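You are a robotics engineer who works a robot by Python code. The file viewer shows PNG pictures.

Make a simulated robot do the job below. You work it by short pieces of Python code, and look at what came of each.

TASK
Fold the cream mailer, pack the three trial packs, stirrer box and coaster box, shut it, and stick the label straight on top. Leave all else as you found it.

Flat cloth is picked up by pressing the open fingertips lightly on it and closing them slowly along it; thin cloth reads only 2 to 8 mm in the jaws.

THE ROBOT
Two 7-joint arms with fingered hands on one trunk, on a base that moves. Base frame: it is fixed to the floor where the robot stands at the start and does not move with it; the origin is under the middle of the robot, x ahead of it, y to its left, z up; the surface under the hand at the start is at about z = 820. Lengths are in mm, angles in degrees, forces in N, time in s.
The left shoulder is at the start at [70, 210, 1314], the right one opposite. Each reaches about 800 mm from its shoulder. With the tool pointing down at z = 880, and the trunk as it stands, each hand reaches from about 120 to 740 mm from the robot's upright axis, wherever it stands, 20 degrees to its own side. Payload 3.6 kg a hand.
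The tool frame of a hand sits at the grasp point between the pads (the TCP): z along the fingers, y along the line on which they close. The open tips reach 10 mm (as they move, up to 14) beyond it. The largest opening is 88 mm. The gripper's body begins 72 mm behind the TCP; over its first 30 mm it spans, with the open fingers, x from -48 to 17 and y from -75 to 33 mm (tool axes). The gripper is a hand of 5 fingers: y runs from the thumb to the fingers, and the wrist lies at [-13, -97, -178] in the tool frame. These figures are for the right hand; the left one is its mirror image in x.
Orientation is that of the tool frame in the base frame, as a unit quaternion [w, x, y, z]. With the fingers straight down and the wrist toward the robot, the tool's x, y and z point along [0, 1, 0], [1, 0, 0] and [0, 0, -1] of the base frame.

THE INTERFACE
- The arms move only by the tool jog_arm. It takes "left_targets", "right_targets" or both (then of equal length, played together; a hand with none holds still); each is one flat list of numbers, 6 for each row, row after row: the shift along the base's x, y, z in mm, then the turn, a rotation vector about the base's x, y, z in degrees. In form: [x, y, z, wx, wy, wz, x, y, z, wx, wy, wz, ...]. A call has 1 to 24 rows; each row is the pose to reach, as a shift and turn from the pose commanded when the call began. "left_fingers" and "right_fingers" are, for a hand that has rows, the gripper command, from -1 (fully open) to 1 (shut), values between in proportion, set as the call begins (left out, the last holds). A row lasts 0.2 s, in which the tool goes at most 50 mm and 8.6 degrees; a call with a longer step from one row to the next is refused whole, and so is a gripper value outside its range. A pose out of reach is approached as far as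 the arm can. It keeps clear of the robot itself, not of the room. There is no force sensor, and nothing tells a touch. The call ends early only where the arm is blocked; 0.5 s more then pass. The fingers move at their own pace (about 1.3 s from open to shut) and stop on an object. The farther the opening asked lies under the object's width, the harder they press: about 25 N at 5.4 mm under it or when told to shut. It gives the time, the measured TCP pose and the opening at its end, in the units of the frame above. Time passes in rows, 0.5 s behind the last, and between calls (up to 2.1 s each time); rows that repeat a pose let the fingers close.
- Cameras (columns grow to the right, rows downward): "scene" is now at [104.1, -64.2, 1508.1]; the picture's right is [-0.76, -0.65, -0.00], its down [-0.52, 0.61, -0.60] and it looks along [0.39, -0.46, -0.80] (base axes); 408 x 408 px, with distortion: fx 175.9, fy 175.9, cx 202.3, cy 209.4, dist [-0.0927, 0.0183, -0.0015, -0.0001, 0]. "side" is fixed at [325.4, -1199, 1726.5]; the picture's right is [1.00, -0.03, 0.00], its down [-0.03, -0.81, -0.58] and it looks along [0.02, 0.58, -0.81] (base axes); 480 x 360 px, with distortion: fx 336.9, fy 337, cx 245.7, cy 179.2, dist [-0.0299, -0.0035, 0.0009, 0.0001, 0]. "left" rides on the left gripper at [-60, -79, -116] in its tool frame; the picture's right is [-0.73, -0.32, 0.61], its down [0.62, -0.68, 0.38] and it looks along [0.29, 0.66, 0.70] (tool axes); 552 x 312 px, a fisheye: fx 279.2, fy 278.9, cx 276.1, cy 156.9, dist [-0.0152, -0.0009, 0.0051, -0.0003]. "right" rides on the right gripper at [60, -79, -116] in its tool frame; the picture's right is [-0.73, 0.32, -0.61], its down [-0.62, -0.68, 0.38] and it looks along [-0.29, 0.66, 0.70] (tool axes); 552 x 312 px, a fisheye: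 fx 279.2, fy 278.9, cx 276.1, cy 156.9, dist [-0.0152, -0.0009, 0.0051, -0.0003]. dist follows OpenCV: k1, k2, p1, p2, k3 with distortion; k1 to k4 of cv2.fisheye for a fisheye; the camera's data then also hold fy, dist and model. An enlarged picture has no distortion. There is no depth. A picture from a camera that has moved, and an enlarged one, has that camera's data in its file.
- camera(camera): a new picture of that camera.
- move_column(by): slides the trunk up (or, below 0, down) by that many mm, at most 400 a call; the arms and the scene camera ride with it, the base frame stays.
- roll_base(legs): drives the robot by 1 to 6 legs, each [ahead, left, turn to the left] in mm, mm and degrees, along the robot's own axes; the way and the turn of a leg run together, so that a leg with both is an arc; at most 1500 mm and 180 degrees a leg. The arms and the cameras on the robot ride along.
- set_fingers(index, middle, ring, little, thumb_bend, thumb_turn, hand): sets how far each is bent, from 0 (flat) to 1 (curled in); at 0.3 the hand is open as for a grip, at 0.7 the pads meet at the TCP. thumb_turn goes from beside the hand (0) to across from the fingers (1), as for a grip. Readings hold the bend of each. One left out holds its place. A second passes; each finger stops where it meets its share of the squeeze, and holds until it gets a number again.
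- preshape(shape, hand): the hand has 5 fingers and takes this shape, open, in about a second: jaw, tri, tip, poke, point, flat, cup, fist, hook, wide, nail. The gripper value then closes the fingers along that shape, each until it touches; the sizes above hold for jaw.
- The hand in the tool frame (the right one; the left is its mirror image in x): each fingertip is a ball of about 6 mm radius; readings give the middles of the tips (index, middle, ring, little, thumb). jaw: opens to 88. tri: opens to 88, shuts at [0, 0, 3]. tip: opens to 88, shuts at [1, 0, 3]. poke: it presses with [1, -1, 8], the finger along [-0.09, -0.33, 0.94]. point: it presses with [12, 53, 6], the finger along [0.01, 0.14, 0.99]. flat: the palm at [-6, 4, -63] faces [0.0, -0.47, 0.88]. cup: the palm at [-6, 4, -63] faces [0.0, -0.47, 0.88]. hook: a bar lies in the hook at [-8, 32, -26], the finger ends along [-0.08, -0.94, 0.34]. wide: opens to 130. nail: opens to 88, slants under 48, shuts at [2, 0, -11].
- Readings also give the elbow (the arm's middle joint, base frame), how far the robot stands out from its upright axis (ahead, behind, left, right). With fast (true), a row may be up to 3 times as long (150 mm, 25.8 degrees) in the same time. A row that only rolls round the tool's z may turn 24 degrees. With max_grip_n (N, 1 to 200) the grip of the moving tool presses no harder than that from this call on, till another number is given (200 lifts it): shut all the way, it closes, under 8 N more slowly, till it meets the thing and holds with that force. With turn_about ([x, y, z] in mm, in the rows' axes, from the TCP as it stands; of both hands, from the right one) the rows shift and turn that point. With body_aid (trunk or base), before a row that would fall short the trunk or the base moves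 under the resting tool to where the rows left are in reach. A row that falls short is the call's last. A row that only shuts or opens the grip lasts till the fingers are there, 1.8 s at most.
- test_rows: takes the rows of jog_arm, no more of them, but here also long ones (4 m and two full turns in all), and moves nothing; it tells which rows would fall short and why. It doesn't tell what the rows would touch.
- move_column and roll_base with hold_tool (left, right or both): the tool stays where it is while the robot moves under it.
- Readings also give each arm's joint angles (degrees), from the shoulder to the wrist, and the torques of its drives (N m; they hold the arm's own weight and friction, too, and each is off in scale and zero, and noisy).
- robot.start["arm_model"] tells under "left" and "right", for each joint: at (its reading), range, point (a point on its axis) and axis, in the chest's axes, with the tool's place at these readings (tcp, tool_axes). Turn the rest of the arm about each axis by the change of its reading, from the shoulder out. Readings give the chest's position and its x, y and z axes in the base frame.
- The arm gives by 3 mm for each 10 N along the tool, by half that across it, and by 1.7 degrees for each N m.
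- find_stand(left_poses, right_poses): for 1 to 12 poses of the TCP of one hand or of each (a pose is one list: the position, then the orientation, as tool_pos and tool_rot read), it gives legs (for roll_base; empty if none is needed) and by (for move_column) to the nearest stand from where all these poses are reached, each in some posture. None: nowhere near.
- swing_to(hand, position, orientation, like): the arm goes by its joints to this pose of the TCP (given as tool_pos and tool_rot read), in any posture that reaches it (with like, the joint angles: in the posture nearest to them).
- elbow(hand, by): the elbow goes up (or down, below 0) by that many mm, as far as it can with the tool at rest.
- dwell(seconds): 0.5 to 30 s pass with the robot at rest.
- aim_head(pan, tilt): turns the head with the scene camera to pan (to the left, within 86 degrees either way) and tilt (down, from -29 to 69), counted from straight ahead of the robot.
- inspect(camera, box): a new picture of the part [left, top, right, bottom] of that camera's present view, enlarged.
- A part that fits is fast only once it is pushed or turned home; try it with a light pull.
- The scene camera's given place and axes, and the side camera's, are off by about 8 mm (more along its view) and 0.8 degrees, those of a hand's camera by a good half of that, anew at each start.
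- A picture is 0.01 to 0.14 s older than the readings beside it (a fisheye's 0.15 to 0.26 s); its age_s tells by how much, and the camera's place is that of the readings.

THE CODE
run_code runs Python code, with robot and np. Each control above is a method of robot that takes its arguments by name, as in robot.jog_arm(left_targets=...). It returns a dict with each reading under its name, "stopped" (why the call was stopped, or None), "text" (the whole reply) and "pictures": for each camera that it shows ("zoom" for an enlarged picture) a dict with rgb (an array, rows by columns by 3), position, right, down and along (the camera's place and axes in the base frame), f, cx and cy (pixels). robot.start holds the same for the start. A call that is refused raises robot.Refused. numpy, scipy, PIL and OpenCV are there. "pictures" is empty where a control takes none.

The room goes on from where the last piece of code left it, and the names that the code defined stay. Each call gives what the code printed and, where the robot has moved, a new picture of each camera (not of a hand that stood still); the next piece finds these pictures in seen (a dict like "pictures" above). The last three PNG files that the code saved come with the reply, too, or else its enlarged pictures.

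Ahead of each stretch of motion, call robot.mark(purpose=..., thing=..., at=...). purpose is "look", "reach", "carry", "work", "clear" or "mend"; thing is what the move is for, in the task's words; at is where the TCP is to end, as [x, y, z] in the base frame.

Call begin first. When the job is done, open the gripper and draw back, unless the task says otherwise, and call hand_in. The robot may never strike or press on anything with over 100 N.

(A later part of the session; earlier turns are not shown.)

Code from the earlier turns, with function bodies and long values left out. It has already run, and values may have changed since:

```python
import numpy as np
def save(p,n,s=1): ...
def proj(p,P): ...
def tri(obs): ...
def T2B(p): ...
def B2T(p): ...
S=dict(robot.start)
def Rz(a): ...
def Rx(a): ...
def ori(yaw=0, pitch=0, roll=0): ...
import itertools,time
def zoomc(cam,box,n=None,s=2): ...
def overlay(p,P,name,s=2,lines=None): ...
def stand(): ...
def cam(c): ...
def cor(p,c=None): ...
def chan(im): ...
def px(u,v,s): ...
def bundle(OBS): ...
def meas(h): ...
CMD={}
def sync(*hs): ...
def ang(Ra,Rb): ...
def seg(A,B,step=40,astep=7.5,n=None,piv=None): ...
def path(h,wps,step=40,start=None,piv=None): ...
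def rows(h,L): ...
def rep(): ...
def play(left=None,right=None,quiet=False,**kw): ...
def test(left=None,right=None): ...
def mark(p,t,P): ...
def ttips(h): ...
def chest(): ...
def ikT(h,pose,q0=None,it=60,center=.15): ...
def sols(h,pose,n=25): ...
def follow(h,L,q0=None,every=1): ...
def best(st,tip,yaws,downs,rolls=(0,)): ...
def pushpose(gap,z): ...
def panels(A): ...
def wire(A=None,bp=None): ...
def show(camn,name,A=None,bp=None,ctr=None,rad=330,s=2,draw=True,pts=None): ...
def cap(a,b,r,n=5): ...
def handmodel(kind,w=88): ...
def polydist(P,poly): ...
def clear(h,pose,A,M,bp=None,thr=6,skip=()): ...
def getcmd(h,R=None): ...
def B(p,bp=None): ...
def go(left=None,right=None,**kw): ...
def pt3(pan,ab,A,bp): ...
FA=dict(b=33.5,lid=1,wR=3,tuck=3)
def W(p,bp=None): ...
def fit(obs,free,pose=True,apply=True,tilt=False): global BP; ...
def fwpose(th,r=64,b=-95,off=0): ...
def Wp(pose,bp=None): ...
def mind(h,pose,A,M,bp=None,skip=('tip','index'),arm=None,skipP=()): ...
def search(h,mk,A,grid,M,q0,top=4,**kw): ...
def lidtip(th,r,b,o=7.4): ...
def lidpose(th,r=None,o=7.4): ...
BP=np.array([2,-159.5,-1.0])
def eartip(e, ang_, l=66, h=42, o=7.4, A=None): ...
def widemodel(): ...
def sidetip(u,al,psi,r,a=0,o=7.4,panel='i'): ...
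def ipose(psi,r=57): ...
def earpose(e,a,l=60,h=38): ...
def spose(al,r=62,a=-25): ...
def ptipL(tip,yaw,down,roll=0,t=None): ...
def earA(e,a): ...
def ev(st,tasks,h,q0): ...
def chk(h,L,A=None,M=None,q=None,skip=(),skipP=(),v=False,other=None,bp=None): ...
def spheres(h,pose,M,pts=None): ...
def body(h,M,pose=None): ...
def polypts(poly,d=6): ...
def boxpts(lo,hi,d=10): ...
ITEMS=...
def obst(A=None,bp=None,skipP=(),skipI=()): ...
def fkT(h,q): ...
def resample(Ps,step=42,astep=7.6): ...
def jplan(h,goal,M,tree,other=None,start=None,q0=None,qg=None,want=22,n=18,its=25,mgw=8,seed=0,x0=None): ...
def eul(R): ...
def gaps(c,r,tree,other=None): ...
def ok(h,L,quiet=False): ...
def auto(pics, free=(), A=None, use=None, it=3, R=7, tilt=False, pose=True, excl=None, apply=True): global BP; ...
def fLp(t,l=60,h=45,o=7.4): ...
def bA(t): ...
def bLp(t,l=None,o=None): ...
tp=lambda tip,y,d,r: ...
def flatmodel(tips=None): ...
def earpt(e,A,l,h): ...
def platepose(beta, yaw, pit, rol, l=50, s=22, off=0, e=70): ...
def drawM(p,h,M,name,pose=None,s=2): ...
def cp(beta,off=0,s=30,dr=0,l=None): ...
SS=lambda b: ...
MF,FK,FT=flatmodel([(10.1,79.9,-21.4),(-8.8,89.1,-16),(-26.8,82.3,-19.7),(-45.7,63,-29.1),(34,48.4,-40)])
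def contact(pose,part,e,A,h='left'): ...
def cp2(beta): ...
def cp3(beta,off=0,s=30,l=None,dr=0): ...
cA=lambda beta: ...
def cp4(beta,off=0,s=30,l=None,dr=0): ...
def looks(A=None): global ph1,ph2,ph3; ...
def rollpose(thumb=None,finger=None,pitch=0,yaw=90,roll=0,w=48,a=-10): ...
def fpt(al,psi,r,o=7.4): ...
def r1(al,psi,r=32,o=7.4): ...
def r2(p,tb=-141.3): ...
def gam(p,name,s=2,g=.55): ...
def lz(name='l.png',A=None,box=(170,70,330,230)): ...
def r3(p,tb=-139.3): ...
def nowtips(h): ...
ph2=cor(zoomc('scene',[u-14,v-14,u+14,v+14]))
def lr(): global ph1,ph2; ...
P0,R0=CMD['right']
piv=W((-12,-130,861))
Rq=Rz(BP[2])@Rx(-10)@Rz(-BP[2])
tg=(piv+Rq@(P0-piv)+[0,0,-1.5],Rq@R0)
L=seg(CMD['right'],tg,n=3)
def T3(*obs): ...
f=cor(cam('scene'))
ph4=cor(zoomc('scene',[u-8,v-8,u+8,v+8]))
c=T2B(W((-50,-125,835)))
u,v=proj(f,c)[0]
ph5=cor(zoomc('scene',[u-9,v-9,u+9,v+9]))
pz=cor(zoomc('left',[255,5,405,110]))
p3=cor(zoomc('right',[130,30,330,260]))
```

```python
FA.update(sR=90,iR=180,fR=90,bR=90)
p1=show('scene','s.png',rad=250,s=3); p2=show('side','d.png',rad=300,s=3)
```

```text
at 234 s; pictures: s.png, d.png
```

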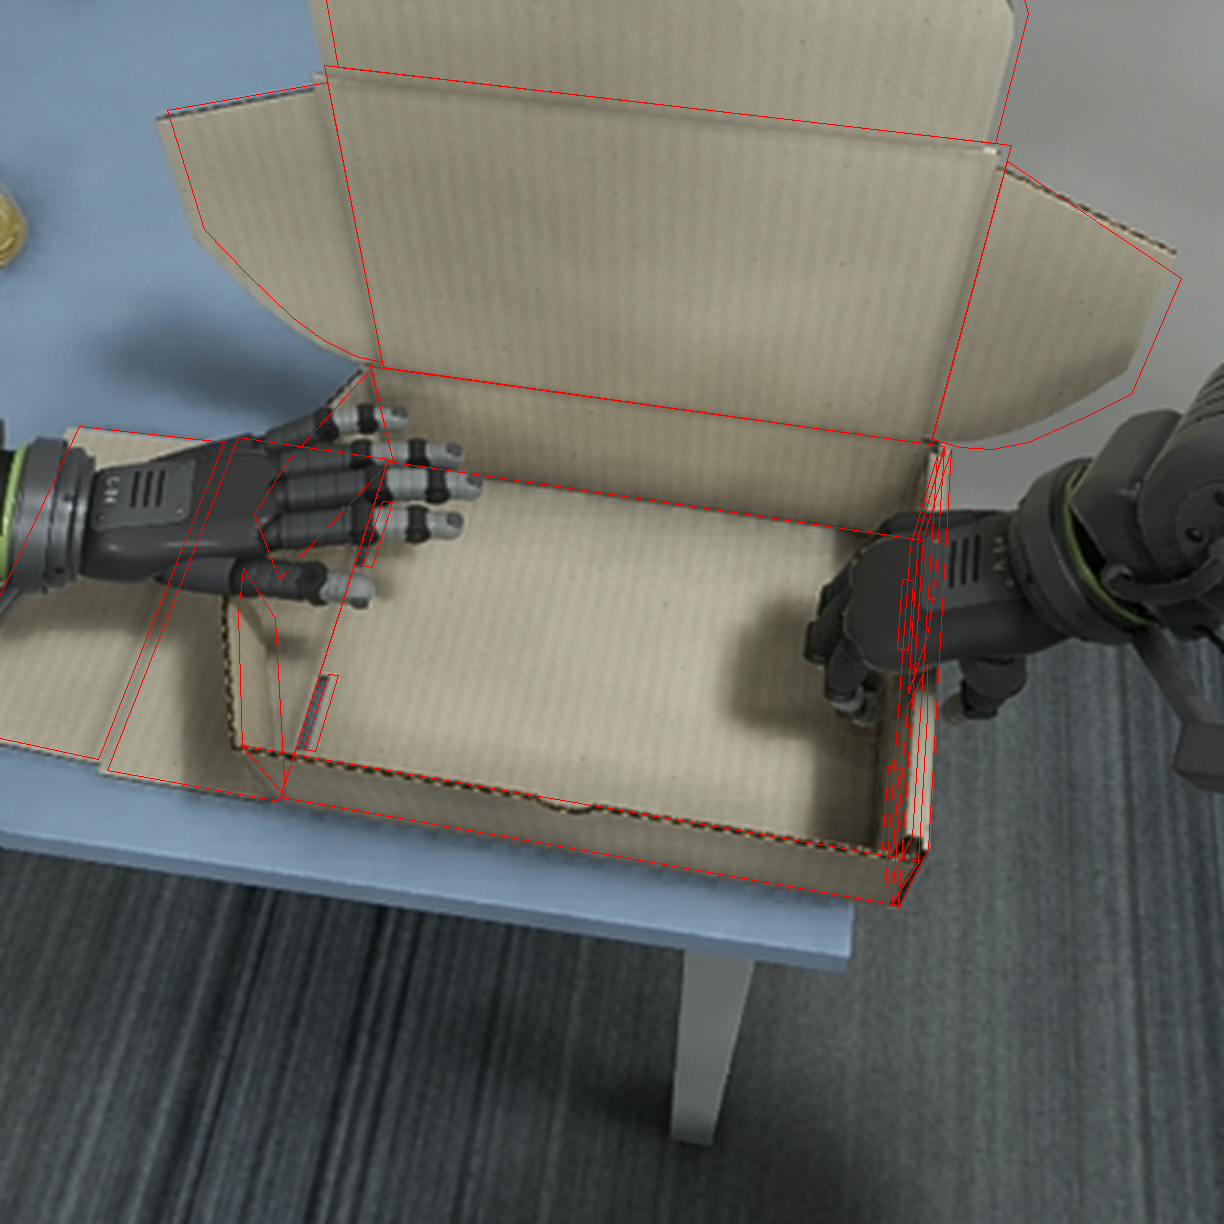

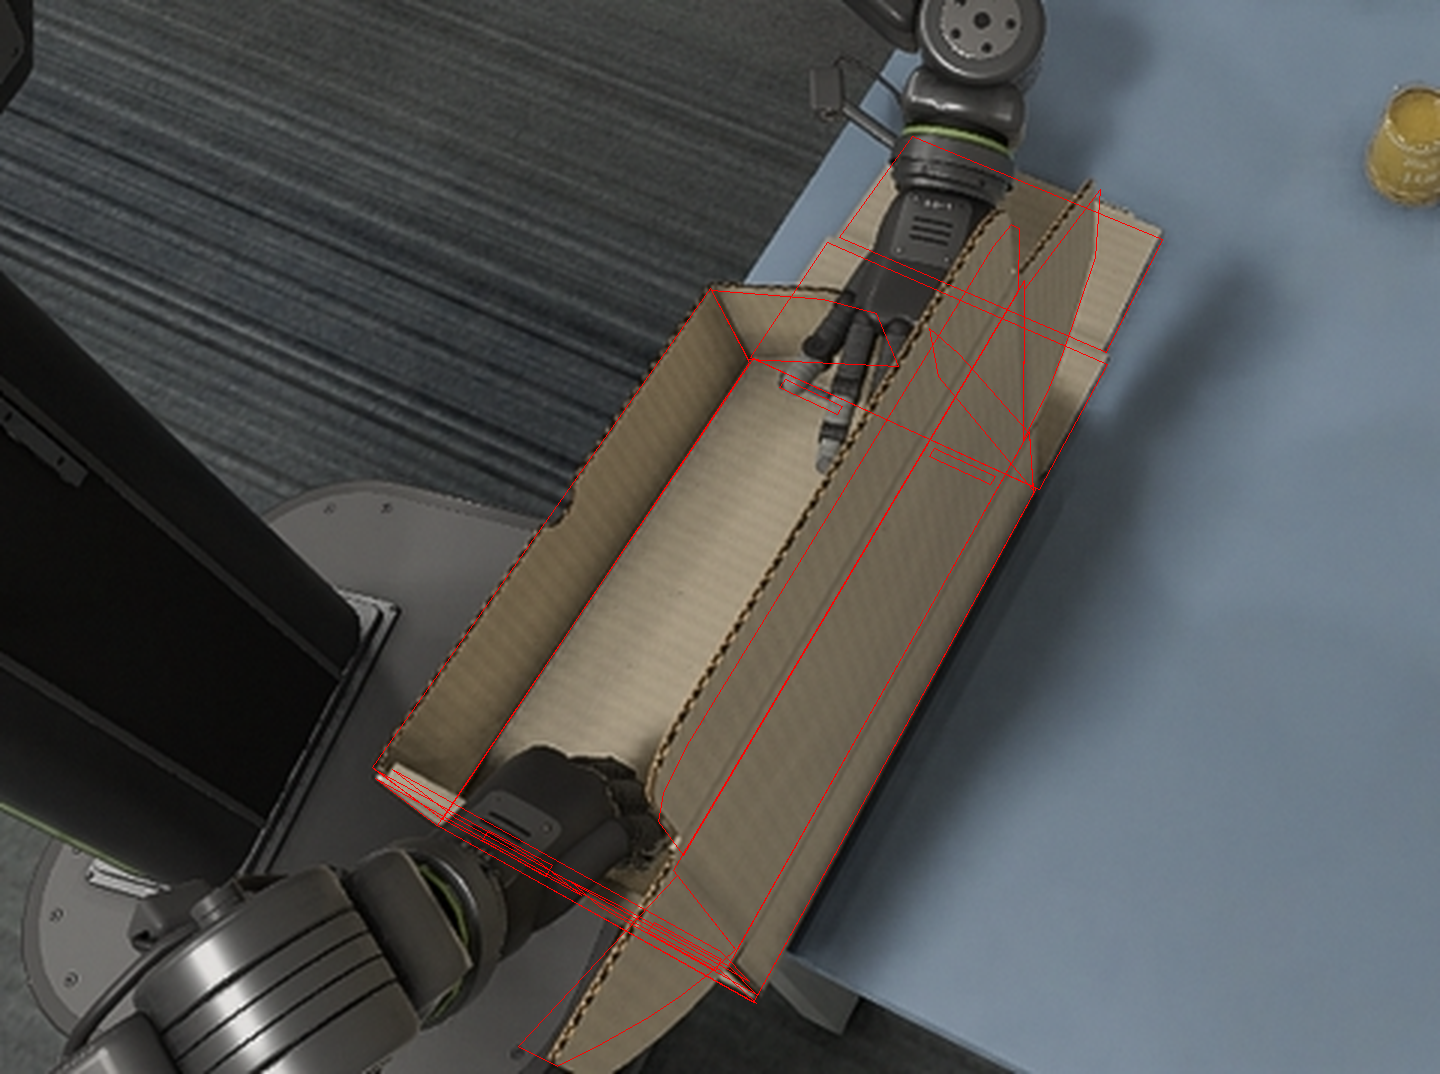

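```python
A_,bp_=fit([(p2,3,[('iL',84,293.5,1164,231),('f',-164.5,129.5,709,285),('wL',303,192,1091,180),('sL',88,211,1109,355),('sL',-88,211,828,236),('sR',-88,-211,376,775)]),
 (p1,3,[('iL',81,293.5,69,428),('sR',-88,-211,926,850),('f',-164.5,129.5,232,746),('base',-28,126.5,325,676),('wR',303,-192,1176,254),('wL',303,192,156,119),('sL',-88,211,100,771),('b',164.5,129.5,361,367),('lid',334.5,-123.5,998,149),('lid',334.5,123.5,313,73)])],['f','b','lid','wR'])
TM=np.array([8.8,89.1,-16]); TI=np.array([-10.1,79.9,-21.4])
def lroll(thumb=None,finger=None,pitch=0,yaw=-90,roll=0,w=48,a=-10):
    R=ori(yaw,pitch,roll); t=w/2+6
    if thumb is not None: P=np.array([a,thumb[0],821.7+thumb[1]])-R@[0,-t,2.5]
    else: P=np.array([a+9,finger[0],821.7+finger[1]])-R@[9,t,4]
    return (P,R)
def fptL(al,psi,r,o=7.4): p=sidetip(1,al,psi,r,0,o); return p[1],p[2]-821.7
TL=[('press',ptipL((-40,250,829),-40,30,0,TM)),('under',ptipL((-70,195,808),-35,3,0,TI)),('s45',ptipL(sidetip(1,45,0,62,-60,panel='s'),-55,6,10,TI)),('s88',ptipL(sidetip(1,88,0,62,-35,panel='s'),-70,12,10,TI)),
 ('j0',lroll(finger=fptL(45,0,30),pitch=56,yaw=-72)),('j1',lroll(finger=fptL(90,50,32),pitch=58,yaw=-84)),('j2',lroll(thumb=(141,55),pitch=30)),('j3',lroll(thumb=(141,50),pitch=0)),('j4',((-10,130,857),ori(-90,-2)))]
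TR=[('hook0',((-15,150,930),ori(85))),('hook1',((-15,150,845),ori(90))),('hook2',((-15,68,832),ori(90))),('hold',((-10,-20,832),ori(80)))]
BP0=BP.copy(); BP=np.array([-55.,-100,0]); res=[]
qL0=[20,45,-45,95,110,-55,-90]; qR0=S['right_joint angles']
for x,y,hd,zc in itertools.product((-490,-450),(-160,-100,-40),(-10,0,10),(1204,1244,1294)):
    a=ev((x,y,hd,zc),TL,'left',qL0); b=ev((x,y,hd,zc),TR,'right',qR0); res.append((min(a+b),x,y,hd,zc,a,b))
BP=BP0; res.sort(key=lambda r:-r[0])
for r in res[:14]: print(r)
BP=np.array([-55.,-100,0]); print('now',ev((-401,-237,9.7,1244),TL,'left',qL0),ev((-401,-237,9.7,1244),TR,'right',qR0)); BP=BP0
```

```text
BP [   5.3 -153.8   -1.2] {'f': 85.8, 'b': 87.5, 'lid': -1.1, 'wR': 6.9} res [ 1.  2.  1. -1.  2. -1. -1.  1. -1.  1.  2. -1.  1.  1. -2. -1.  1.  1.
  0.  0.  0.  0. -1. -1.  0.  2.  0.  0.  1.  0. -1.  0.]
(9, -490, -40, -10, 1244, [20, 26, 27, 33, 9, 13, 29, 29, 29], [11, 25, 25, 25])
(7, -490, -40, -10, 1204, [13, 21, 23, 26, 11, 16, 30, 26, 26], [7, 22, 24, 23])
(7, -450, -40, 0, 1294, [28, 27, 36, 41, 7, 11, 29, 30, 29], [10, 22, 24, 26])
(7, -450, -40, 10, 1294, [32, 32, 42, 40, 7, 10, 24, 27, 27], [8, 20, 25, 27])
(6, -490, -40, 0, 1244, [22, 32, 36, 38, 10, 13, 27, 27, 27], [6, 22, 24, 24])
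(6, -490, -40, 0, 1294, [32, 29, 41, 41, 6, 9, 26, 29, 28], [13, 26, 28, 28])
(6, -450, -40, -10, 1244, [17, 21, 21, 27, 9, 15, 32, 25, 26], [6, 21, 23, 23])
(6, -450, -40, -10, 1294, [27, 20, 26, 37, 6, 11, 32, 32, 32], [13, 26, 26, 26])
(5, -490, -40, -10, 1294, [30, 23, 33, 43, 5, 10, 28, 31, 31], [17, 24, 28, 28])
(5, -490, -40, 10, 1294, [36, 33, 41, 37, 5, 7, 20, 26, 26], [11, 22, 26, 31])
(4, -490, -100, -10, 1204, [19, 23, 24, 31, 4, 10, 24, 26, 26], [5, 17, 24, 20])
(3, -490, -100, 0, 1244, [27, 33, 36, 35, 3, 7, 21, 26, 25], [5, 20, 23, 20])
(3, -490, -40, 10, 1244, [27, 42, 41, 40, 9, 12, 22, 25, 25], [3, 18, 22, 26])
(2, -490, -100, -10, 1244, [26, 27, 28, 35, 2, 7, 23, 29, 29], [9, 15, 26, 23])
now [23, 18, 15, 17, -59, -17, 10, 22, 21] [0, 6, 11, 7]
at 234 s; pictures: none, as the robot has not moved
```

```python
BW=np.array([-55.,-100,0]); BP=BW; res=[]
TR[0]=('hook0',((-15,150,925),ori(78,12)))
for x,y,hd,zc in itertools.product((-500,-470),(-30,0,30),(-14,-7,0),(1244,)):
    a=ev((x,y,hd,zc),TL,'left',qL0); b=ev((x,y,hd,zc),TR,'right',qR0); res.append((min(a+b),x,y,hd,zc,a,b))
BP=BP0; res.sort(key=lambda r:-r[0])
for r in res[:6]: print(r)
def remap(pose,s0,s1):
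    R=Rz(s1[2]-s0[2]); return R@(np.array(pose[0],float)-[s0[0],s0[1],0])+[s1[0],s1[1],0],R@pose[1]
s0=stand(); s1=(-480,0,-7)
for n,p in (('L',Wp(ptipL((-40,250,880),-40,25,0,TM),BW)),('R',Wp(TR[0][1],BW))):
    m=remap(p,s1,s0); print(n,p[0].round(),m[0].round(),eul(m[1]),B(m[0],BW).round())
print(CMD['left'][0].round(),eul(CMD['left'][1]),CMD['right'][0].round(),eul(CMD['right'][1]))
```

```text
(17, -500, 30, 0, 1244, [20, 35, 34, 37, 17, 19, 30, 27, 27], [17, 24, 26, 28])
(16, -500, 30, -7, 1244, [17, 29, 31, 33, 16, 19, 34, 28, 28], [19, 25, 26, 27])
(15, -500, 30, -14, 1244, [15, 24, 29, 29, 15, 19, 37, 29, 29], [22, 26, 26, 26])
(15, -470, 30, 0, 1244, [16, 30, 31, 32, 18, 20, 34, 27, 27], [15, 21, 25, 28])
(14, -500, 0, 0, 1244, [21, 34, 35, 38, 14, 16, 28, 27, 27], [15, 23, 25, 27])
(14, -470, 0, -7, 1244, [16, 24, 30, 29, 14, 18, 35, 28, 28], [15, 22, 25, 26])
L [-165.  197.  846.] [-156.   43.  846.] [-23.  12.  -0.] [-101.  143.  846.]
R [-70.  50. 925.] [-23. -71. 925.] [95. 12.  0.] [ 32.  29. 925.]
[  8. -31. 841.] [-69.  33. -10.] [  -9. -283.  861.] [88. -2.  0.]
at 234 s; pictures: none, as the robot has not moved
```

```python
import inspect as _i
names=[n for n,v in list(globals().items()) if callable(v) and getattr(v,'__module__',None) in ('__main__',None,__name__) and not n.startswith('_')]
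print(names)
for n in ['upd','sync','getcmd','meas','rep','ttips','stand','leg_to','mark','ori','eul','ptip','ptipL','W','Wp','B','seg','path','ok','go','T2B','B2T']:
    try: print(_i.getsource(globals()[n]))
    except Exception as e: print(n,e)
```

```text
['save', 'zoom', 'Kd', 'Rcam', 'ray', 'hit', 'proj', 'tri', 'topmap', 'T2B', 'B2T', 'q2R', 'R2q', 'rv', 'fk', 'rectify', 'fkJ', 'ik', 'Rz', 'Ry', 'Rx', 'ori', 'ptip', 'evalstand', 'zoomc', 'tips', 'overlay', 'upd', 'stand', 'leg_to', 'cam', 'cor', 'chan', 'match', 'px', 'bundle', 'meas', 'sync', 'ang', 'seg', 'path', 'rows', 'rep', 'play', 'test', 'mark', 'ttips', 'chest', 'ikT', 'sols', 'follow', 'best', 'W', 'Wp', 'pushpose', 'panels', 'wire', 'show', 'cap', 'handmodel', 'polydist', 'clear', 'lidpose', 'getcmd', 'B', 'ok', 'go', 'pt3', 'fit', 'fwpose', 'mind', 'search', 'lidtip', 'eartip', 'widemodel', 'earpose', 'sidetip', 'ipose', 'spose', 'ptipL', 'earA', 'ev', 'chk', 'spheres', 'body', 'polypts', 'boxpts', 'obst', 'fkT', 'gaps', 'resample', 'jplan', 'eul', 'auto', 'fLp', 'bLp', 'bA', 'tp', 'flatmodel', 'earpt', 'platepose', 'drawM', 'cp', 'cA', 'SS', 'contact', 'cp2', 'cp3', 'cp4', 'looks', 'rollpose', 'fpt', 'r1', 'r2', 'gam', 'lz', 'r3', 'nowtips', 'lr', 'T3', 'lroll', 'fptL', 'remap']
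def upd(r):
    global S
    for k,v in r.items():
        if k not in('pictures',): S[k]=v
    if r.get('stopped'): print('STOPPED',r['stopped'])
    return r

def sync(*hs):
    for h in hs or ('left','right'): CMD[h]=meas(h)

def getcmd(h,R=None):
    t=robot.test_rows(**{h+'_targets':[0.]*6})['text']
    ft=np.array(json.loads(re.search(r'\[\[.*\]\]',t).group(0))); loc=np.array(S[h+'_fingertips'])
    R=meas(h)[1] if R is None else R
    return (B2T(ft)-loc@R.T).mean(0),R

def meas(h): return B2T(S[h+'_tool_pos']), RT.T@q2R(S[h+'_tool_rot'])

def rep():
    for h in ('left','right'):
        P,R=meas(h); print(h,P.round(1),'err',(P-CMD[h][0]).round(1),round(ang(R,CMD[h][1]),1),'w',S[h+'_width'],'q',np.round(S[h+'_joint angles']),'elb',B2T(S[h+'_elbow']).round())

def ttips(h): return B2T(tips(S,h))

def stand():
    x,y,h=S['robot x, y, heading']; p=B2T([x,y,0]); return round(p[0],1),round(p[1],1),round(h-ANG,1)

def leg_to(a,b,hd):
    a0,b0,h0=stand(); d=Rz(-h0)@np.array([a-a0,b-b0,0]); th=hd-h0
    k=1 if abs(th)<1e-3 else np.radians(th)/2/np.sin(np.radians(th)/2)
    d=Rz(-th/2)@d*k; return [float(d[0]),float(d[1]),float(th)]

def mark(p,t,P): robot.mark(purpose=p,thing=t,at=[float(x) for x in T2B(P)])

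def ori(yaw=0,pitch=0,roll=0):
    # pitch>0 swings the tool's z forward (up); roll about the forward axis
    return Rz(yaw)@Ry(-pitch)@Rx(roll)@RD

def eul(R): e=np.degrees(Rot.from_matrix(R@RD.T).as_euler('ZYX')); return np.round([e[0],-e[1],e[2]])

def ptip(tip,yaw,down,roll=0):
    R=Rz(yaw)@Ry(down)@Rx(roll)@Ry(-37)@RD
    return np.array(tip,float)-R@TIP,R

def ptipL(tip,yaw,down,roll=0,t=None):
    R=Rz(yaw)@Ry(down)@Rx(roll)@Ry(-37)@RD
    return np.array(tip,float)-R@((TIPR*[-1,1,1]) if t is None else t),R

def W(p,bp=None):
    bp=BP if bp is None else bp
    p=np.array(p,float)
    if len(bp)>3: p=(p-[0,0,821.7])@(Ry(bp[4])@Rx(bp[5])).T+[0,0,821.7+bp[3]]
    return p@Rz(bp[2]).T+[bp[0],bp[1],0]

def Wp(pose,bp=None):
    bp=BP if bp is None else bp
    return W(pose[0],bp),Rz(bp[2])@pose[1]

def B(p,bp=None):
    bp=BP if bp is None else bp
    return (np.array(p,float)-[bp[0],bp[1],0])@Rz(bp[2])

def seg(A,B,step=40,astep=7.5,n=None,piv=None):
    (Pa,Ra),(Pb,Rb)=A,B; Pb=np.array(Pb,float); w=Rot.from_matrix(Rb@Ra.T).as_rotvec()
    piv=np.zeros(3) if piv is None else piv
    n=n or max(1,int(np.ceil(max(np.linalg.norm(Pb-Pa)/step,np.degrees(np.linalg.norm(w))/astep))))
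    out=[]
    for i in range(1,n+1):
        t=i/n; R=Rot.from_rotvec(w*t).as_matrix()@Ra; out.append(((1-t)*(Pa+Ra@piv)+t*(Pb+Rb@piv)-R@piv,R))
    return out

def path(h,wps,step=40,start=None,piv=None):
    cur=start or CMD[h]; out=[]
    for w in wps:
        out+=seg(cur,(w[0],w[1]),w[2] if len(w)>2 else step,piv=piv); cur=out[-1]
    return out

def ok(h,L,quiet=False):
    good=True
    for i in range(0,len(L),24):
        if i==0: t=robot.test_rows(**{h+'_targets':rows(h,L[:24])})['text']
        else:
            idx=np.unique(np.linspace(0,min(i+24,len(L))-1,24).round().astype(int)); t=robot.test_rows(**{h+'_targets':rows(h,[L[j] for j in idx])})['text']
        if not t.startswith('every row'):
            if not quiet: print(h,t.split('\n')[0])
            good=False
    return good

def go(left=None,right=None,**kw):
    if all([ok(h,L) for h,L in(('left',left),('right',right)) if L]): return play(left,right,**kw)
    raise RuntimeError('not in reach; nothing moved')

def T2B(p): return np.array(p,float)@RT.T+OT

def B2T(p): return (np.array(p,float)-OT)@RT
at 234 s; pictures: none, as the robot has not moved
```

```python
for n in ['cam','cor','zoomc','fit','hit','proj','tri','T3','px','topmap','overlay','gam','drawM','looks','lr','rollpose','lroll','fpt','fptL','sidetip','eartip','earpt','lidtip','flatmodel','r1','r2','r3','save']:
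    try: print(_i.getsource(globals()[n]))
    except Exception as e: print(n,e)
print(FA,BP,BW,ITEMS)
print([(P.round(),eul(R)) for P,R in TL] if isinstance(TL,list) else TL)
print([(P.round(),eul(R)) for P,R in TR] if isinstance(TR,list) else TR)
rep(); print(stand())
```

```text
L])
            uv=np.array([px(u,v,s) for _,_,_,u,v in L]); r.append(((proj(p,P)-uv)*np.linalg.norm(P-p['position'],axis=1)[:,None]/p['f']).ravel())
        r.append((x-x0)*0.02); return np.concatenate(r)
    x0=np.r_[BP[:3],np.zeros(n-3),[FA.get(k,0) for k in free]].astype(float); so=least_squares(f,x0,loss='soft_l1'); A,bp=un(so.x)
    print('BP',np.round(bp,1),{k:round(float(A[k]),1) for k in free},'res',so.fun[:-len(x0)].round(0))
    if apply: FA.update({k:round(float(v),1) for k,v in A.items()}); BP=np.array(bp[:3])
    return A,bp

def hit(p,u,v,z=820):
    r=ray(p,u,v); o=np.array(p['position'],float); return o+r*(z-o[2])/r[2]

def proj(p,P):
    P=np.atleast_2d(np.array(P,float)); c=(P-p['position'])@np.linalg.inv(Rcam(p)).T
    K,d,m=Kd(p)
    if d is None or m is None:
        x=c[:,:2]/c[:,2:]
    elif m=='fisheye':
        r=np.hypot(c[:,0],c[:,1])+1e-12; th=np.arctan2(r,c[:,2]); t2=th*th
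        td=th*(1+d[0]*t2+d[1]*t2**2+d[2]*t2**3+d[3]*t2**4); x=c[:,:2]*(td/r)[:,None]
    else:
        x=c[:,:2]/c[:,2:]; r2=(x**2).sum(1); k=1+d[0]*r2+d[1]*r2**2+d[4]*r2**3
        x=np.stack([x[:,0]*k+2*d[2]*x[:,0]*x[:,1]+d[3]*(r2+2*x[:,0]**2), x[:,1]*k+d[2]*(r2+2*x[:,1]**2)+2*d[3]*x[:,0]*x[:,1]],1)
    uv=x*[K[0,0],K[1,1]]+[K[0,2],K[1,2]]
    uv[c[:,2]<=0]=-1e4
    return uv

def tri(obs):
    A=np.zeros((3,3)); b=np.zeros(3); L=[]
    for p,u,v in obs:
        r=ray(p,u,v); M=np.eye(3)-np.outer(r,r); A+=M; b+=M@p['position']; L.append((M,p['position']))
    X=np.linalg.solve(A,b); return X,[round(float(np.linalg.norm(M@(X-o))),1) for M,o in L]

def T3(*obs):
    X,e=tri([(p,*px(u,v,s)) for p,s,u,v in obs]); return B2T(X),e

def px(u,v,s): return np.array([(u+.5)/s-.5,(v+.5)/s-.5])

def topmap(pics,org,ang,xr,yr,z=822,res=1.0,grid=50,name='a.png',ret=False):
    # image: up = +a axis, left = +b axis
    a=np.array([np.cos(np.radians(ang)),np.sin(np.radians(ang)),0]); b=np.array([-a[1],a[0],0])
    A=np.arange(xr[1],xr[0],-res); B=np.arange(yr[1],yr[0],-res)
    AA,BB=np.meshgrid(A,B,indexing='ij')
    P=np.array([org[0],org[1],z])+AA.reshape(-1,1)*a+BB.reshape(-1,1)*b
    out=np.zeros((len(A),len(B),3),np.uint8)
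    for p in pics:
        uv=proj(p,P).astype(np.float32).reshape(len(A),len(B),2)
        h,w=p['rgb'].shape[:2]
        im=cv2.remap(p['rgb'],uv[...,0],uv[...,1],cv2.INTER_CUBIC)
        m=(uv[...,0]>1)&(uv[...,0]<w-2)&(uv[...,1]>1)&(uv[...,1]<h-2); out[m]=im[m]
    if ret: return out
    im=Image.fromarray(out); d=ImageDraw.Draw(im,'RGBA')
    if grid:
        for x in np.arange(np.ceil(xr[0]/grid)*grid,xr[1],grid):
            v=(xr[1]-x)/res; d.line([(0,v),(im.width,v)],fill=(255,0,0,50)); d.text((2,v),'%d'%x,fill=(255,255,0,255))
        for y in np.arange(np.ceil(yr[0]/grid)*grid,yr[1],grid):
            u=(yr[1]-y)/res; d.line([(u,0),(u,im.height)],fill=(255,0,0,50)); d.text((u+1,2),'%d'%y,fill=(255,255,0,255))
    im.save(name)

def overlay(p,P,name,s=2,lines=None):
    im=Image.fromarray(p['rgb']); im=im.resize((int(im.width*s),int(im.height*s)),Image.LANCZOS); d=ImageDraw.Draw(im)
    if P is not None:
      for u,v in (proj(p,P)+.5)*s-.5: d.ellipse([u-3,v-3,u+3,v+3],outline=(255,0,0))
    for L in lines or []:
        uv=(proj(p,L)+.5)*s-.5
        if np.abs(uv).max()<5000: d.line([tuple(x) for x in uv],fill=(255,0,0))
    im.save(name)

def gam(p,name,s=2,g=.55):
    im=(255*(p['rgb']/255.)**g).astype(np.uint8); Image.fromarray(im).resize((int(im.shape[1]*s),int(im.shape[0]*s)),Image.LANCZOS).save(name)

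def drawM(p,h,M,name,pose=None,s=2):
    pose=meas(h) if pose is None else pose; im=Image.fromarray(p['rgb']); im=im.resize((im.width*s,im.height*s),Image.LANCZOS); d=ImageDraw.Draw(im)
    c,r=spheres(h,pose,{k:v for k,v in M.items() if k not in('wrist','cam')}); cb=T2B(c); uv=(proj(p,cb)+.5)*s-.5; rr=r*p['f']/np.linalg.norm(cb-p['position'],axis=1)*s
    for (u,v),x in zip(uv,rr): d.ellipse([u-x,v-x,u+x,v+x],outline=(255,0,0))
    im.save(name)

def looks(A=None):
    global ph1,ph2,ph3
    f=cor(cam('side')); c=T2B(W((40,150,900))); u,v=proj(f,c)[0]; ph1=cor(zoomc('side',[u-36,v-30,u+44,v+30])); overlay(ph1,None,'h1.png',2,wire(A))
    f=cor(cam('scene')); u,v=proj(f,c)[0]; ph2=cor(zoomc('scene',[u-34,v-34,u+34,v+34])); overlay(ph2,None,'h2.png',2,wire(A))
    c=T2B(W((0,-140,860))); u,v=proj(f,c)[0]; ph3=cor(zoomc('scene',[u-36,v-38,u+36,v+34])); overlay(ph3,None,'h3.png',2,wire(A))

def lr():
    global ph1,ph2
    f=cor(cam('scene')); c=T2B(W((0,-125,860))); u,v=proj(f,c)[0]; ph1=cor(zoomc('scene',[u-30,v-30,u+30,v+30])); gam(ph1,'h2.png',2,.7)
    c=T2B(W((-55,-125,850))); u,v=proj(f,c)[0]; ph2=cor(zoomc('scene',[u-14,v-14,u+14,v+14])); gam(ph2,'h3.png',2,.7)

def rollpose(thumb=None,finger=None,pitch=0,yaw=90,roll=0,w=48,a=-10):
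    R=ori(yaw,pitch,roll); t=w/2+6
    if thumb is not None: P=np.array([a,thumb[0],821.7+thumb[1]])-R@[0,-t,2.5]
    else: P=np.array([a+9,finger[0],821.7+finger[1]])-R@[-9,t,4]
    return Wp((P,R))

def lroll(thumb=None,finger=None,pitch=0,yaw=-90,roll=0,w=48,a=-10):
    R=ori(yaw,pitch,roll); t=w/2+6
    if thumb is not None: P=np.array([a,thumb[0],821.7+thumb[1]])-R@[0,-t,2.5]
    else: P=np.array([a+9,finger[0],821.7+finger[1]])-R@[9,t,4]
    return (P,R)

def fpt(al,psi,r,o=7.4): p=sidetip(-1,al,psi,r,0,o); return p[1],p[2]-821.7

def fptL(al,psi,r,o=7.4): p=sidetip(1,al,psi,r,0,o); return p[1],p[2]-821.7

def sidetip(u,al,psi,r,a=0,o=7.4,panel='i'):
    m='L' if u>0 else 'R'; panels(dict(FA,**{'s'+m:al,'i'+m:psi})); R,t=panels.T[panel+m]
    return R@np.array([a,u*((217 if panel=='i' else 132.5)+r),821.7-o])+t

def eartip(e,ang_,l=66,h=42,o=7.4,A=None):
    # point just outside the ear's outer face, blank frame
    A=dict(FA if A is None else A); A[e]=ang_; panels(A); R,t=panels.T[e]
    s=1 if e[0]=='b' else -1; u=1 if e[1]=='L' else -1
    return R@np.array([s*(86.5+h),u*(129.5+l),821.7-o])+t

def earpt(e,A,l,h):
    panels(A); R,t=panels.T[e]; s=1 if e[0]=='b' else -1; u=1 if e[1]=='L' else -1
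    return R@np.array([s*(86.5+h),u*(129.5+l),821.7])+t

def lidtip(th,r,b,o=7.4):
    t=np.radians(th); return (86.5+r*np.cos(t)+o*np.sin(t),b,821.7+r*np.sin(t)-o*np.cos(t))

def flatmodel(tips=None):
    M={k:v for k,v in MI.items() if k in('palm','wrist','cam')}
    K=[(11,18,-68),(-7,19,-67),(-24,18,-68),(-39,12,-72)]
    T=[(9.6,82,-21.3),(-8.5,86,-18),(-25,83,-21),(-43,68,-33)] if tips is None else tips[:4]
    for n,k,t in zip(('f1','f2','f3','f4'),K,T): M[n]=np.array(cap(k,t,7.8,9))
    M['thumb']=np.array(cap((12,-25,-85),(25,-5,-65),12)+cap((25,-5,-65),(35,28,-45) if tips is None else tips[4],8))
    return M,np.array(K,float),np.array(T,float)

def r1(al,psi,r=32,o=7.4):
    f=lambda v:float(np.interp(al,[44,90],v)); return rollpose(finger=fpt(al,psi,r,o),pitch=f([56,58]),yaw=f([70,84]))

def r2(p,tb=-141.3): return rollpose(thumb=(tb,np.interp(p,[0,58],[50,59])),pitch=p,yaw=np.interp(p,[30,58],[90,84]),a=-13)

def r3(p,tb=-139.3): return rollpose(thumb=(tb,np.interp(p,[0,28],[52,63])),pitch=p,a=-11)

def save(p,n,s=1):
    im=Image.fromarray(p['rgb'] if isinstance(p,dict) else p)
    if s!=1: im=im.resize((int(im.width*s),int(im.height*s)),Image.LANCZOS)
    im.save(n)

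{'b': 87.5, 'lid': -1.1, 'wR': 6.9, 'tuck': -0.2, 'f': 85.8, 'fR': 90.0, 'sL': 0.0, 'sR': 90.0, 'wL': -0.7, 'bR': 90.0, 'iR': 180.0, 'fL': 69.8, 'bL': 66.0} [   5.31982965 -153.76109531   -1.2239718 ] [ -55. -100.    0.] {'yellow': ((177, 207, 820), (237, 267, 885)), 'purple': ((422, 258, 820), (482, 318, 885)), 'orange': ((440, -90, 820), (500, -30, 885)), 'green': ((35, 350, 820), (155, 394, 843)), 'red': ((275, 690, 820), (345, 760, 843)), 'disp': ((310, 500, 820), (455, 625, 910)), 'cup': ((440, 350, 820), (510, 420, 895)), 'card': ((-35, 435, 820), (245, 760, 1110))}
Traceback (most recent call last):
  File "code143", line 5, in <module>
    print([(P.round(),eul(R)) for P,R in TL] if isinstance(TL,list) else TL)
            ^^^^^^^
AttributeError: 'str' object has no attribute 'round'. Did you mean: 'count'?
at 234 s; pictures: none, as the robot has not moved
```

```python
for T in (TL,TR):
    for n,(P,R) in T: print(n,np.round(P),eul(R))
rep(); print(stand())
p=cam('scene'); save(p,'a.png',2); p=cam('side'); save(p,'b.png',2)
show('side','c.png',rad=420)
```

```text
press [-112.  299.  802.] [-40.   7.  -0.]
under [-109.  234.  746.] [-35.  34.   0.]
s45 [-75. 241. 804.] [-62.  30.  12.]
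s88 [-36. 208. 833.] [-77.  24.  11.]
j0 [-16. 235. 875.] [-72.  56.   0.]
j1 [-12. 128. 909.] [-84.  58.  -0.]
j2 [-10. 116. 894.] [-90.  30.  -0.]
j3 [-10. 111. 874.] [-90.  -0.   0.]
j4 [-10 130 857] [-90.  -2.   0.]
hook0 [-15 150 925] [78. 12.  0.]
hook1 [-15 150 845] [90. -0.  0.]
hook2 [-15  68 832] [90. -0.  0.]
hold [-10 -20 832] [80. -0.  0.]
left [  7.  -31.4 841.7] err [-0.7 -0.5  0.4] 0.3 w 80.6 q [ 24.  44. -46.  80. 128. -60. -90.] elb [-287.  197. 1035.]
right [  -9.9 -284.   857.7] err [-1.3 -0.7 -3.4] 1.5 w 22.7 q [  22.   46.  -48.  116. -117.   64.  150.] elb [-161. -616. 1040.]
(np.float64(-401.3), np.float64(-236.6), np.float64(9.7))
at 234 s; pictures: a.png, b.png, c.png
```

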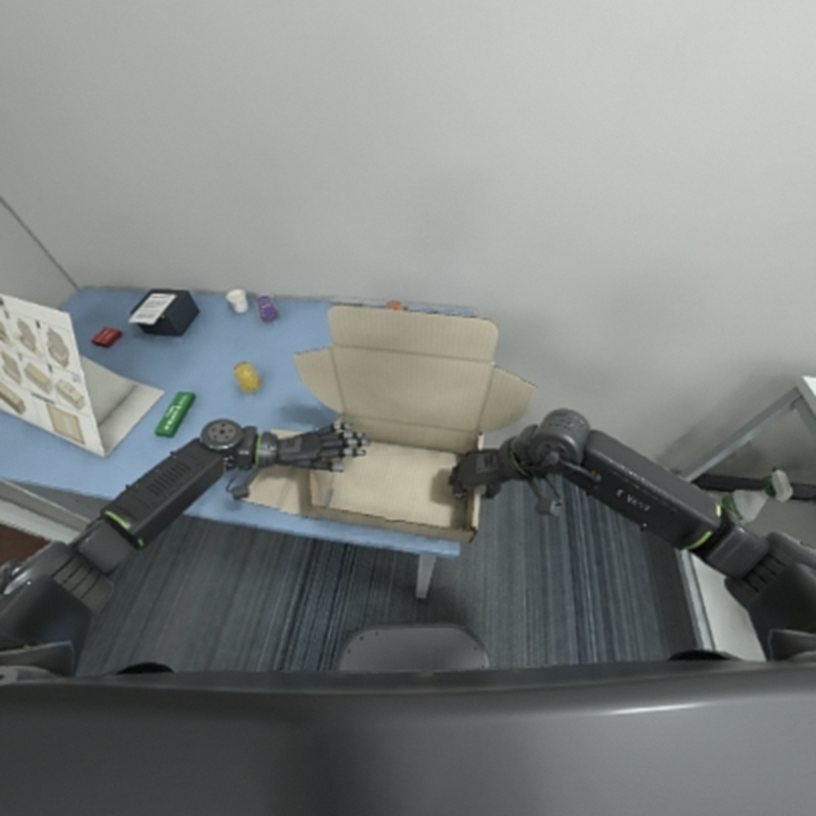

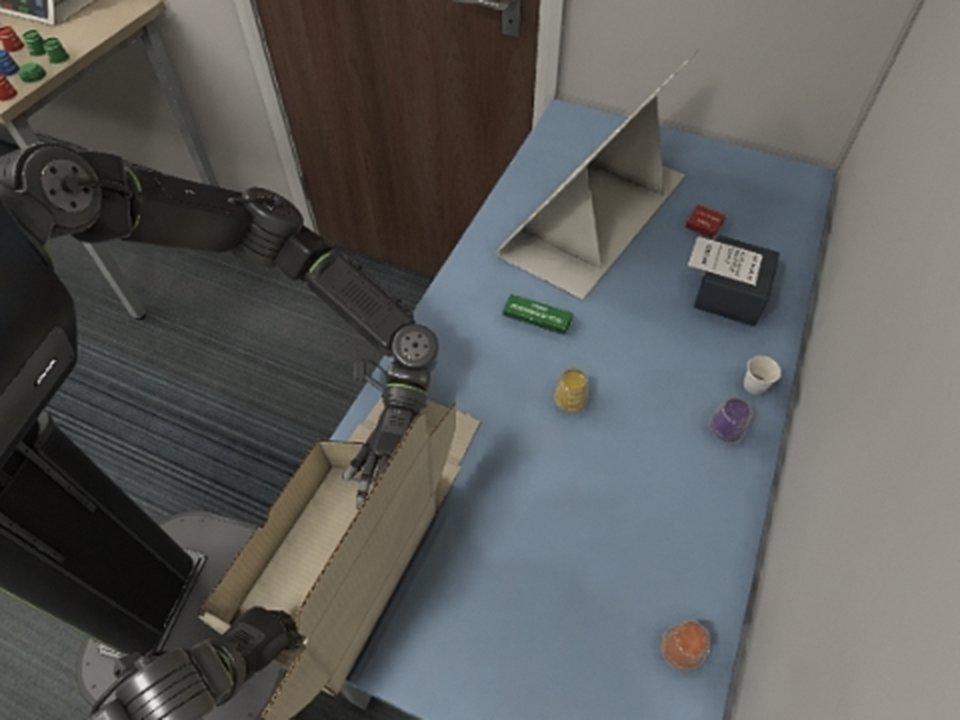

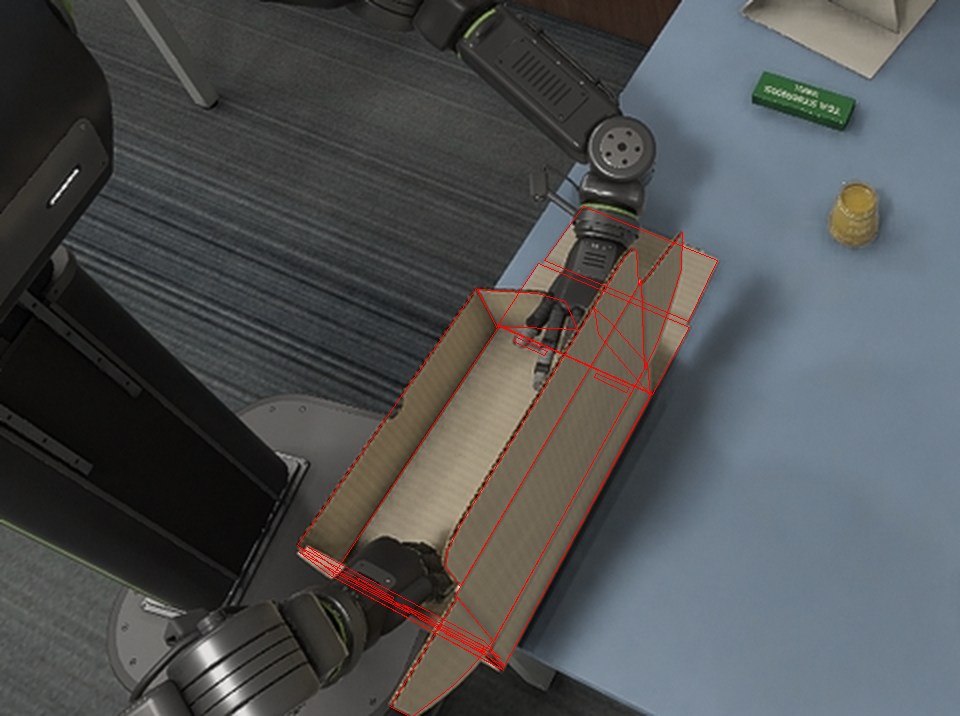

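```python
s0=stand(); s1=(-490,25,-2)
print(ttips('left').round(), ttips('right').round())
press=Wp(dict(TL)['press'],BW); print(press[0],eul(press[1]))
above=(press[0]+[-25,0,115],ori(-45,15,0))
wait=remap(above,s1,s0); print('wait',wait[0].round(),eul(wait[1]))
P,R=CMD['left']
LL=path('left',[(P+[-8,10,35],R,35),(wait[0],wait[1],42)])
print(len(LL)); chk('left',LL,M=MF); chk('left',LL[-1:],M=MF,bp=BW)
for st in [(-490,25,0),(-490,25,-5),(-470,25,-2),(-490,0,-2),(-490,50,-2),(-450,25,-2)]:
    bp0=BP; BP=BW
    print(st,ev((*st,1244),TL,'left',S['left_joint angles']),ev((*st,1244),TR,'right',S['right_joint angles']))
    BP=bp0
print(chest()[0], S['robot stands out'] if 'robot stands out' in S else [k for k in S])
```

```text
[[ 21. -84. 905.]
 [ 42. -89. 903.]
 [ 57. -77. 899.]
 [ 71. -49. 903.]
 [-13. -54. 906.]] [[ -14. -266.  853.]
 [  -1. -267.  854.]
 [  13. -267.  856.]
 [  26. -264.  866.]
 [ -10. -302.  856.]]
[-166.90861438  198.85090765  802.26070308] [-40.   7.  -0.]
wait [-145.   -6.  917.] [-33.  15.   0.]
8
 margin [19, 18, 27, 33, 23, 14, 6, -15] 
 clear [10, 26, 34, 43, 45, 45, 48, 49]   
 q [-47.  65.   1. 144.  31. -29.  12.] elb [-487.  246. 1132.]
 margin [-23] 
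 clear [61]   
 q [ -20.   87.  -34.  144.  164.   25. -115.] elb [-405.  289. 1207.]
(-490, 25, 0) [19, 33, 33, 35, 16, 19, 33, 32, 31] [16, 23, 26, 28]
(-490, 25, -5) [17, 29, 31, 32, 16, 19, 35, 33, 32] [18, 24, 26, 27]
(-470, 25, -2) [16, 28, 30, 31, 17, 20, 36, 32, 32] [15, 21, 25, 27]
(-490, 0, -2) [19, 31, 33, 35, 14, 17, 31, 32, 32] [15, 23, 25, 26]
(-490, 50, -2) [17, 33, 32, 34, 19, 21, 35, 32, 32] [19, 24, 26, 28]
(-450, 25, -2) [14, 25, 28, 28, 17, 21, 38, 31, 32] [14, 19, 24, 27]
[-398.96482687 -236.23337662 1243.7       ] ['stopped', 'text', 't', 'left_tool_pos', 'left_tool_rot', 'left_width', 'left_shape', 'left_bend', 'left_fingertips', 'left_joint angles', 'left_joint torques', 'left_elbow', 'right_tool_pos', 'right_tool_rot', 'right_width', 'right_shape', 'right_bend', 'right_fingertips', 'right_joint angles', 'right_joint torques', 'right_elbow', 'trunk travel left (down, up)', 'robot x, y, heading', 'stands out', 'chest position', 'chest axes', 'head pan, tilt', 'pictures', 'arm_model', "left joints allow a turn about the tool's z of", "right joints allow a turn about the tool's z of", 'right hand out of reach, approached as far as the arm can', 'taken', 'stopped in row 7 (right hand)']
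at 234 s; pictures: none, as the robot has not moved
```

```python
s1=(-490,35,-2)
for Pw,e in [((-70,30,890),(-55,25,0)),((-80,10,895),(-50,20,0)),((-70,0,890),(-55,25,-5)),((-90,20,890),(-45,18,0))]:
    wait=(np.array(Pw,float),ori(*e)); P,R=CMD['left']
    LL=path('left',[(P+[-8,8,30],R,35),(wait[0],wait[1],42)]); aft=remap(wait,s0,s1)
    print(Pw,e,'after',aft[0].round(),eul(aft[1])); chk('left',LL,M=MF); print('  vs BW',round(mind('left',wait,FA,MF,bp=BW,skip=())))
print(S['stands out'])
```

```text
(-70, 30, 890) (-55, 25, 0) after [-112.  229.  890.] [-67.  25.   0.]
 margin [19, 24, 29, 34, 28] 
 clear [21, 28, 34, 37, 39]   
 q [-17.  58.  -9. 116. 106. -40. -69.] elb [-432.  234. 1074.]
  vs BW 36
(-80, 10, 895) (-50, 20, 0) after [-125.  211.  895.] [-62.  20.   0.]
 margin [19, 27, 35, 27, 19] 
 clear [21, 29, 36, 39, 40]   
 q [-13.  70. -23. 125.  90. -24. -45.] elb [-413.  265. 1122.]
  vs BW 42
(-70, 0, 890) (-55, 25, -5) after [-118.  200.  890.] [-67.  25.  -5.]
 margin [19, 26, 34, 28] 
 clear [21, 29, 37, 40]   
 q [-10.  59. -19. 116. 106. -39. -64.] elb [-410.  240. 1076.]
  vs BW 33
(-90, 20, 890) (-45, 18, 0) after [-133.  223.  890.] [-57.  18.   0.]
 margin [19, 26, 33, 31, 23, 17] 
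 clear [21, 27, 32, 35, 34, 30]   
 q [-16.  74. -24. 127.  77. -17. -29.] elb [-415.  273. 1144.]
  vs BW 45
[502.0, 267.0, 484.0, 491.0]
at 234 s; pictures: none, as the robot has not moved
```

```python
wait=(np.array([-75,15,892.]),ori(-52,22,0)); P,R=CMD['left']
LL=path('left',[(P+[-8,8,30],R,35),(wait[0],wait[1],40)])
Pr,Rr=CMD['right']
mark('clear','left ears of the mailer',wait[0])
go(left=LL,right=[(Pr,Rr)],right_fingers=1.0)
print(ttips('right').round(1))
d=BW[2]-BP[2]; Pe=W(B(Pr),BW); Re=Rz(d)@Rr; print(Pe,eul(Re))
RR=path('right',[(Pr+[-3,3,4],Rr,20),(Pe+[0,0,4],Re,20),(Pe,Re,20)])
chk('right',RR)
if 5<S['right_width']<14:
    mark('carry','cream mailer',Pe)
    go(right=RR); BP=np.array(BW,float)
show('side','c.png',rad=420); show('scene','b.png',rad=380)
```

```text
left [-76.6  13.7 893.1] err [-1.6 -1.3  1.1] 0.4 w 80.6 q [  4.  77. -45. 122. 118. -15. -71.] elb [-388.  278. 1156.]
right [  -9.7 -284.   858.2] err [-1.  -0.7 -2.9] 1.6 w 1.2 q [  22.   46.  -48.  116. -117.   64.  150.] elb [-156. -618. 1042.]
[[-1.420e+01 -2.768e+02  8.546e+02]
 [ 2.000e-01 -2.784e+02  8.549e+02]
 [ 1.360e+01 -2.801e+02  8.574e+02]
 [ 2.710e+01 -2.818e+02  8.681e+02]
 [-1.120e+01 -2.939e+02  8.559e+02]]
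[ -66.21069015 -229.83333793  861.08661382] [90. -2.  0.]
 margin [19, 18, 16, 14, 12, 12] 
 clear []   
 q [  16.   38.  -49.  123. -129.   69.  157.] elb [-179. -583. 1005.]
at 237 s; pictures: scene, right, left, side, c.png, b.png
```

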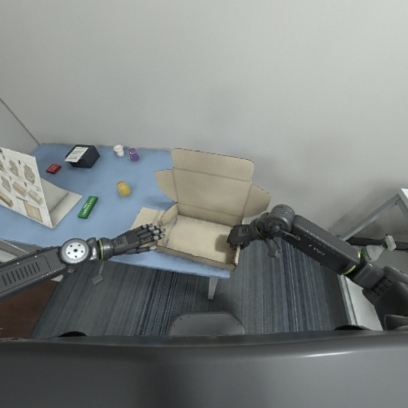

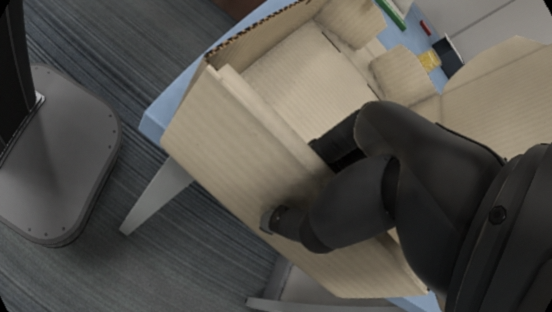

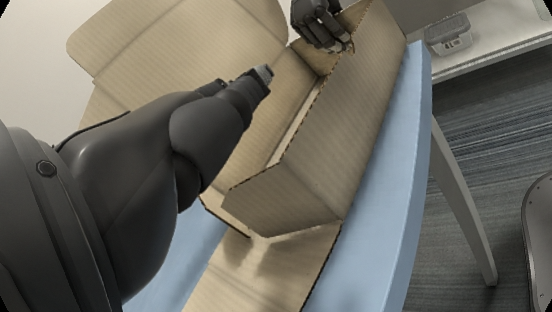

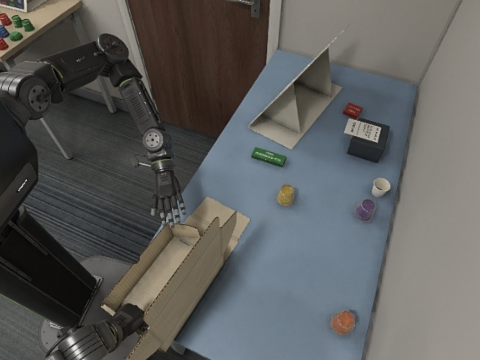

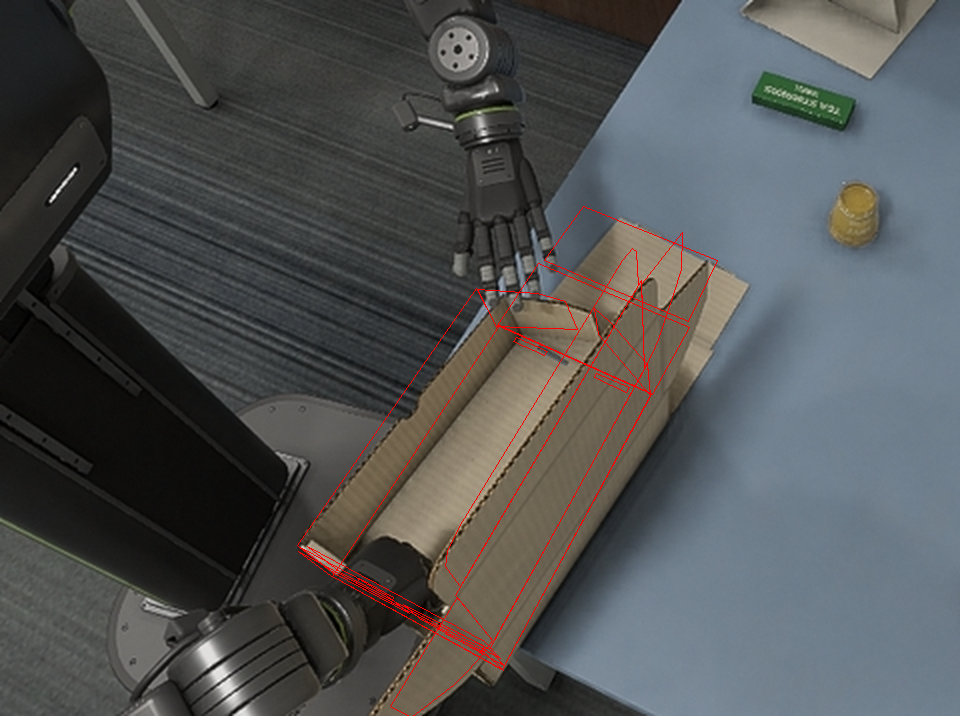

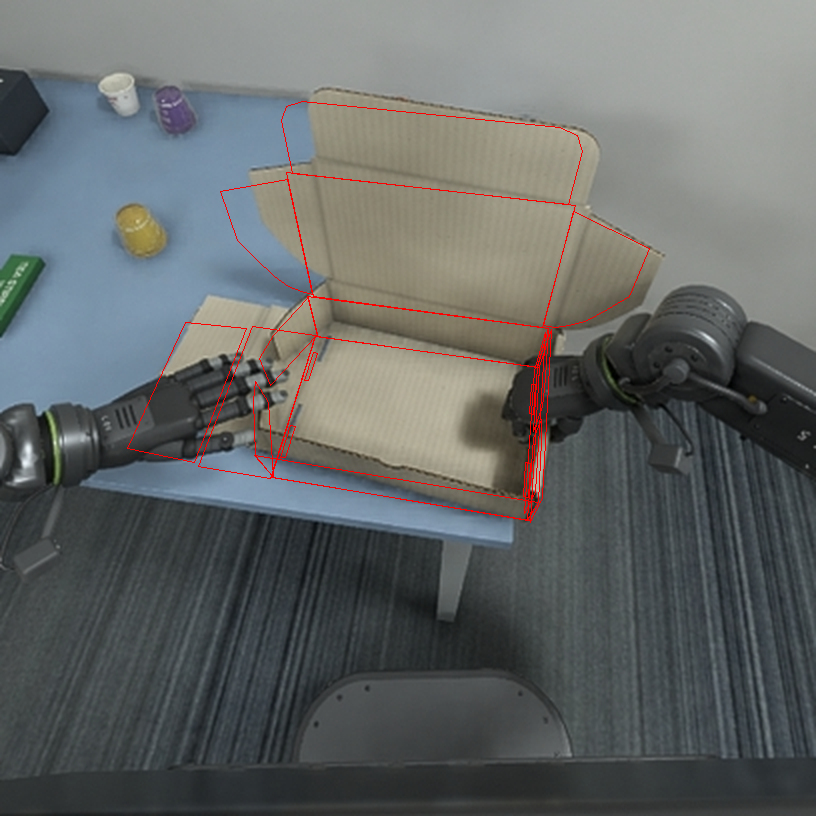

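```python
pc=show('side','c.png',rad=420,draw=False); pb=show('scene','b.png',rad=380,draw=False)
obs=[(pb,2,[('lid',334.5,123.5,313,160),('lid',334.5,-123.5,590,207),('wL',303,192,249,171),('wR',303,-192,664,255),('b',164.5,129.5,328,281),('iL',81,293.5,208,296)]),
     (pc,2,[('iL',81,293.5,748,286),('iL',-81,293.5,619,219),('f',-164.5,129.5,502,298),('f',-164.5,-129.5,300,541),('wL',303,192,709,262)])]
A,bp=fit(obs,['sL'],apply=False,tilt=True)
overlay(pc,None,'c.png',2,wire(A,bp)); overlay(pb,None,'b.png',2,wire(A,bp)); gam(cam('right'),'a.png',2,.7)
print(S['right_bend'])
```

```text
BP [ 1.790e+01 -1.599e+02 -6.800e+00 -1.500e+00  1.000e-01 -4.000e-01] {'sL': 1.9} res [-2. -2.  1. -0. -0.  1.  1.  1. -1.  0.  2. -0. -0.  0. -2. -0.  0. -1.
  2.  0.  0.  0.]
[0.69, 0.7, 0.7, 0.71, 0.67, 1.0]
at 237 s; pictures: c.png, b.png, a.png
```

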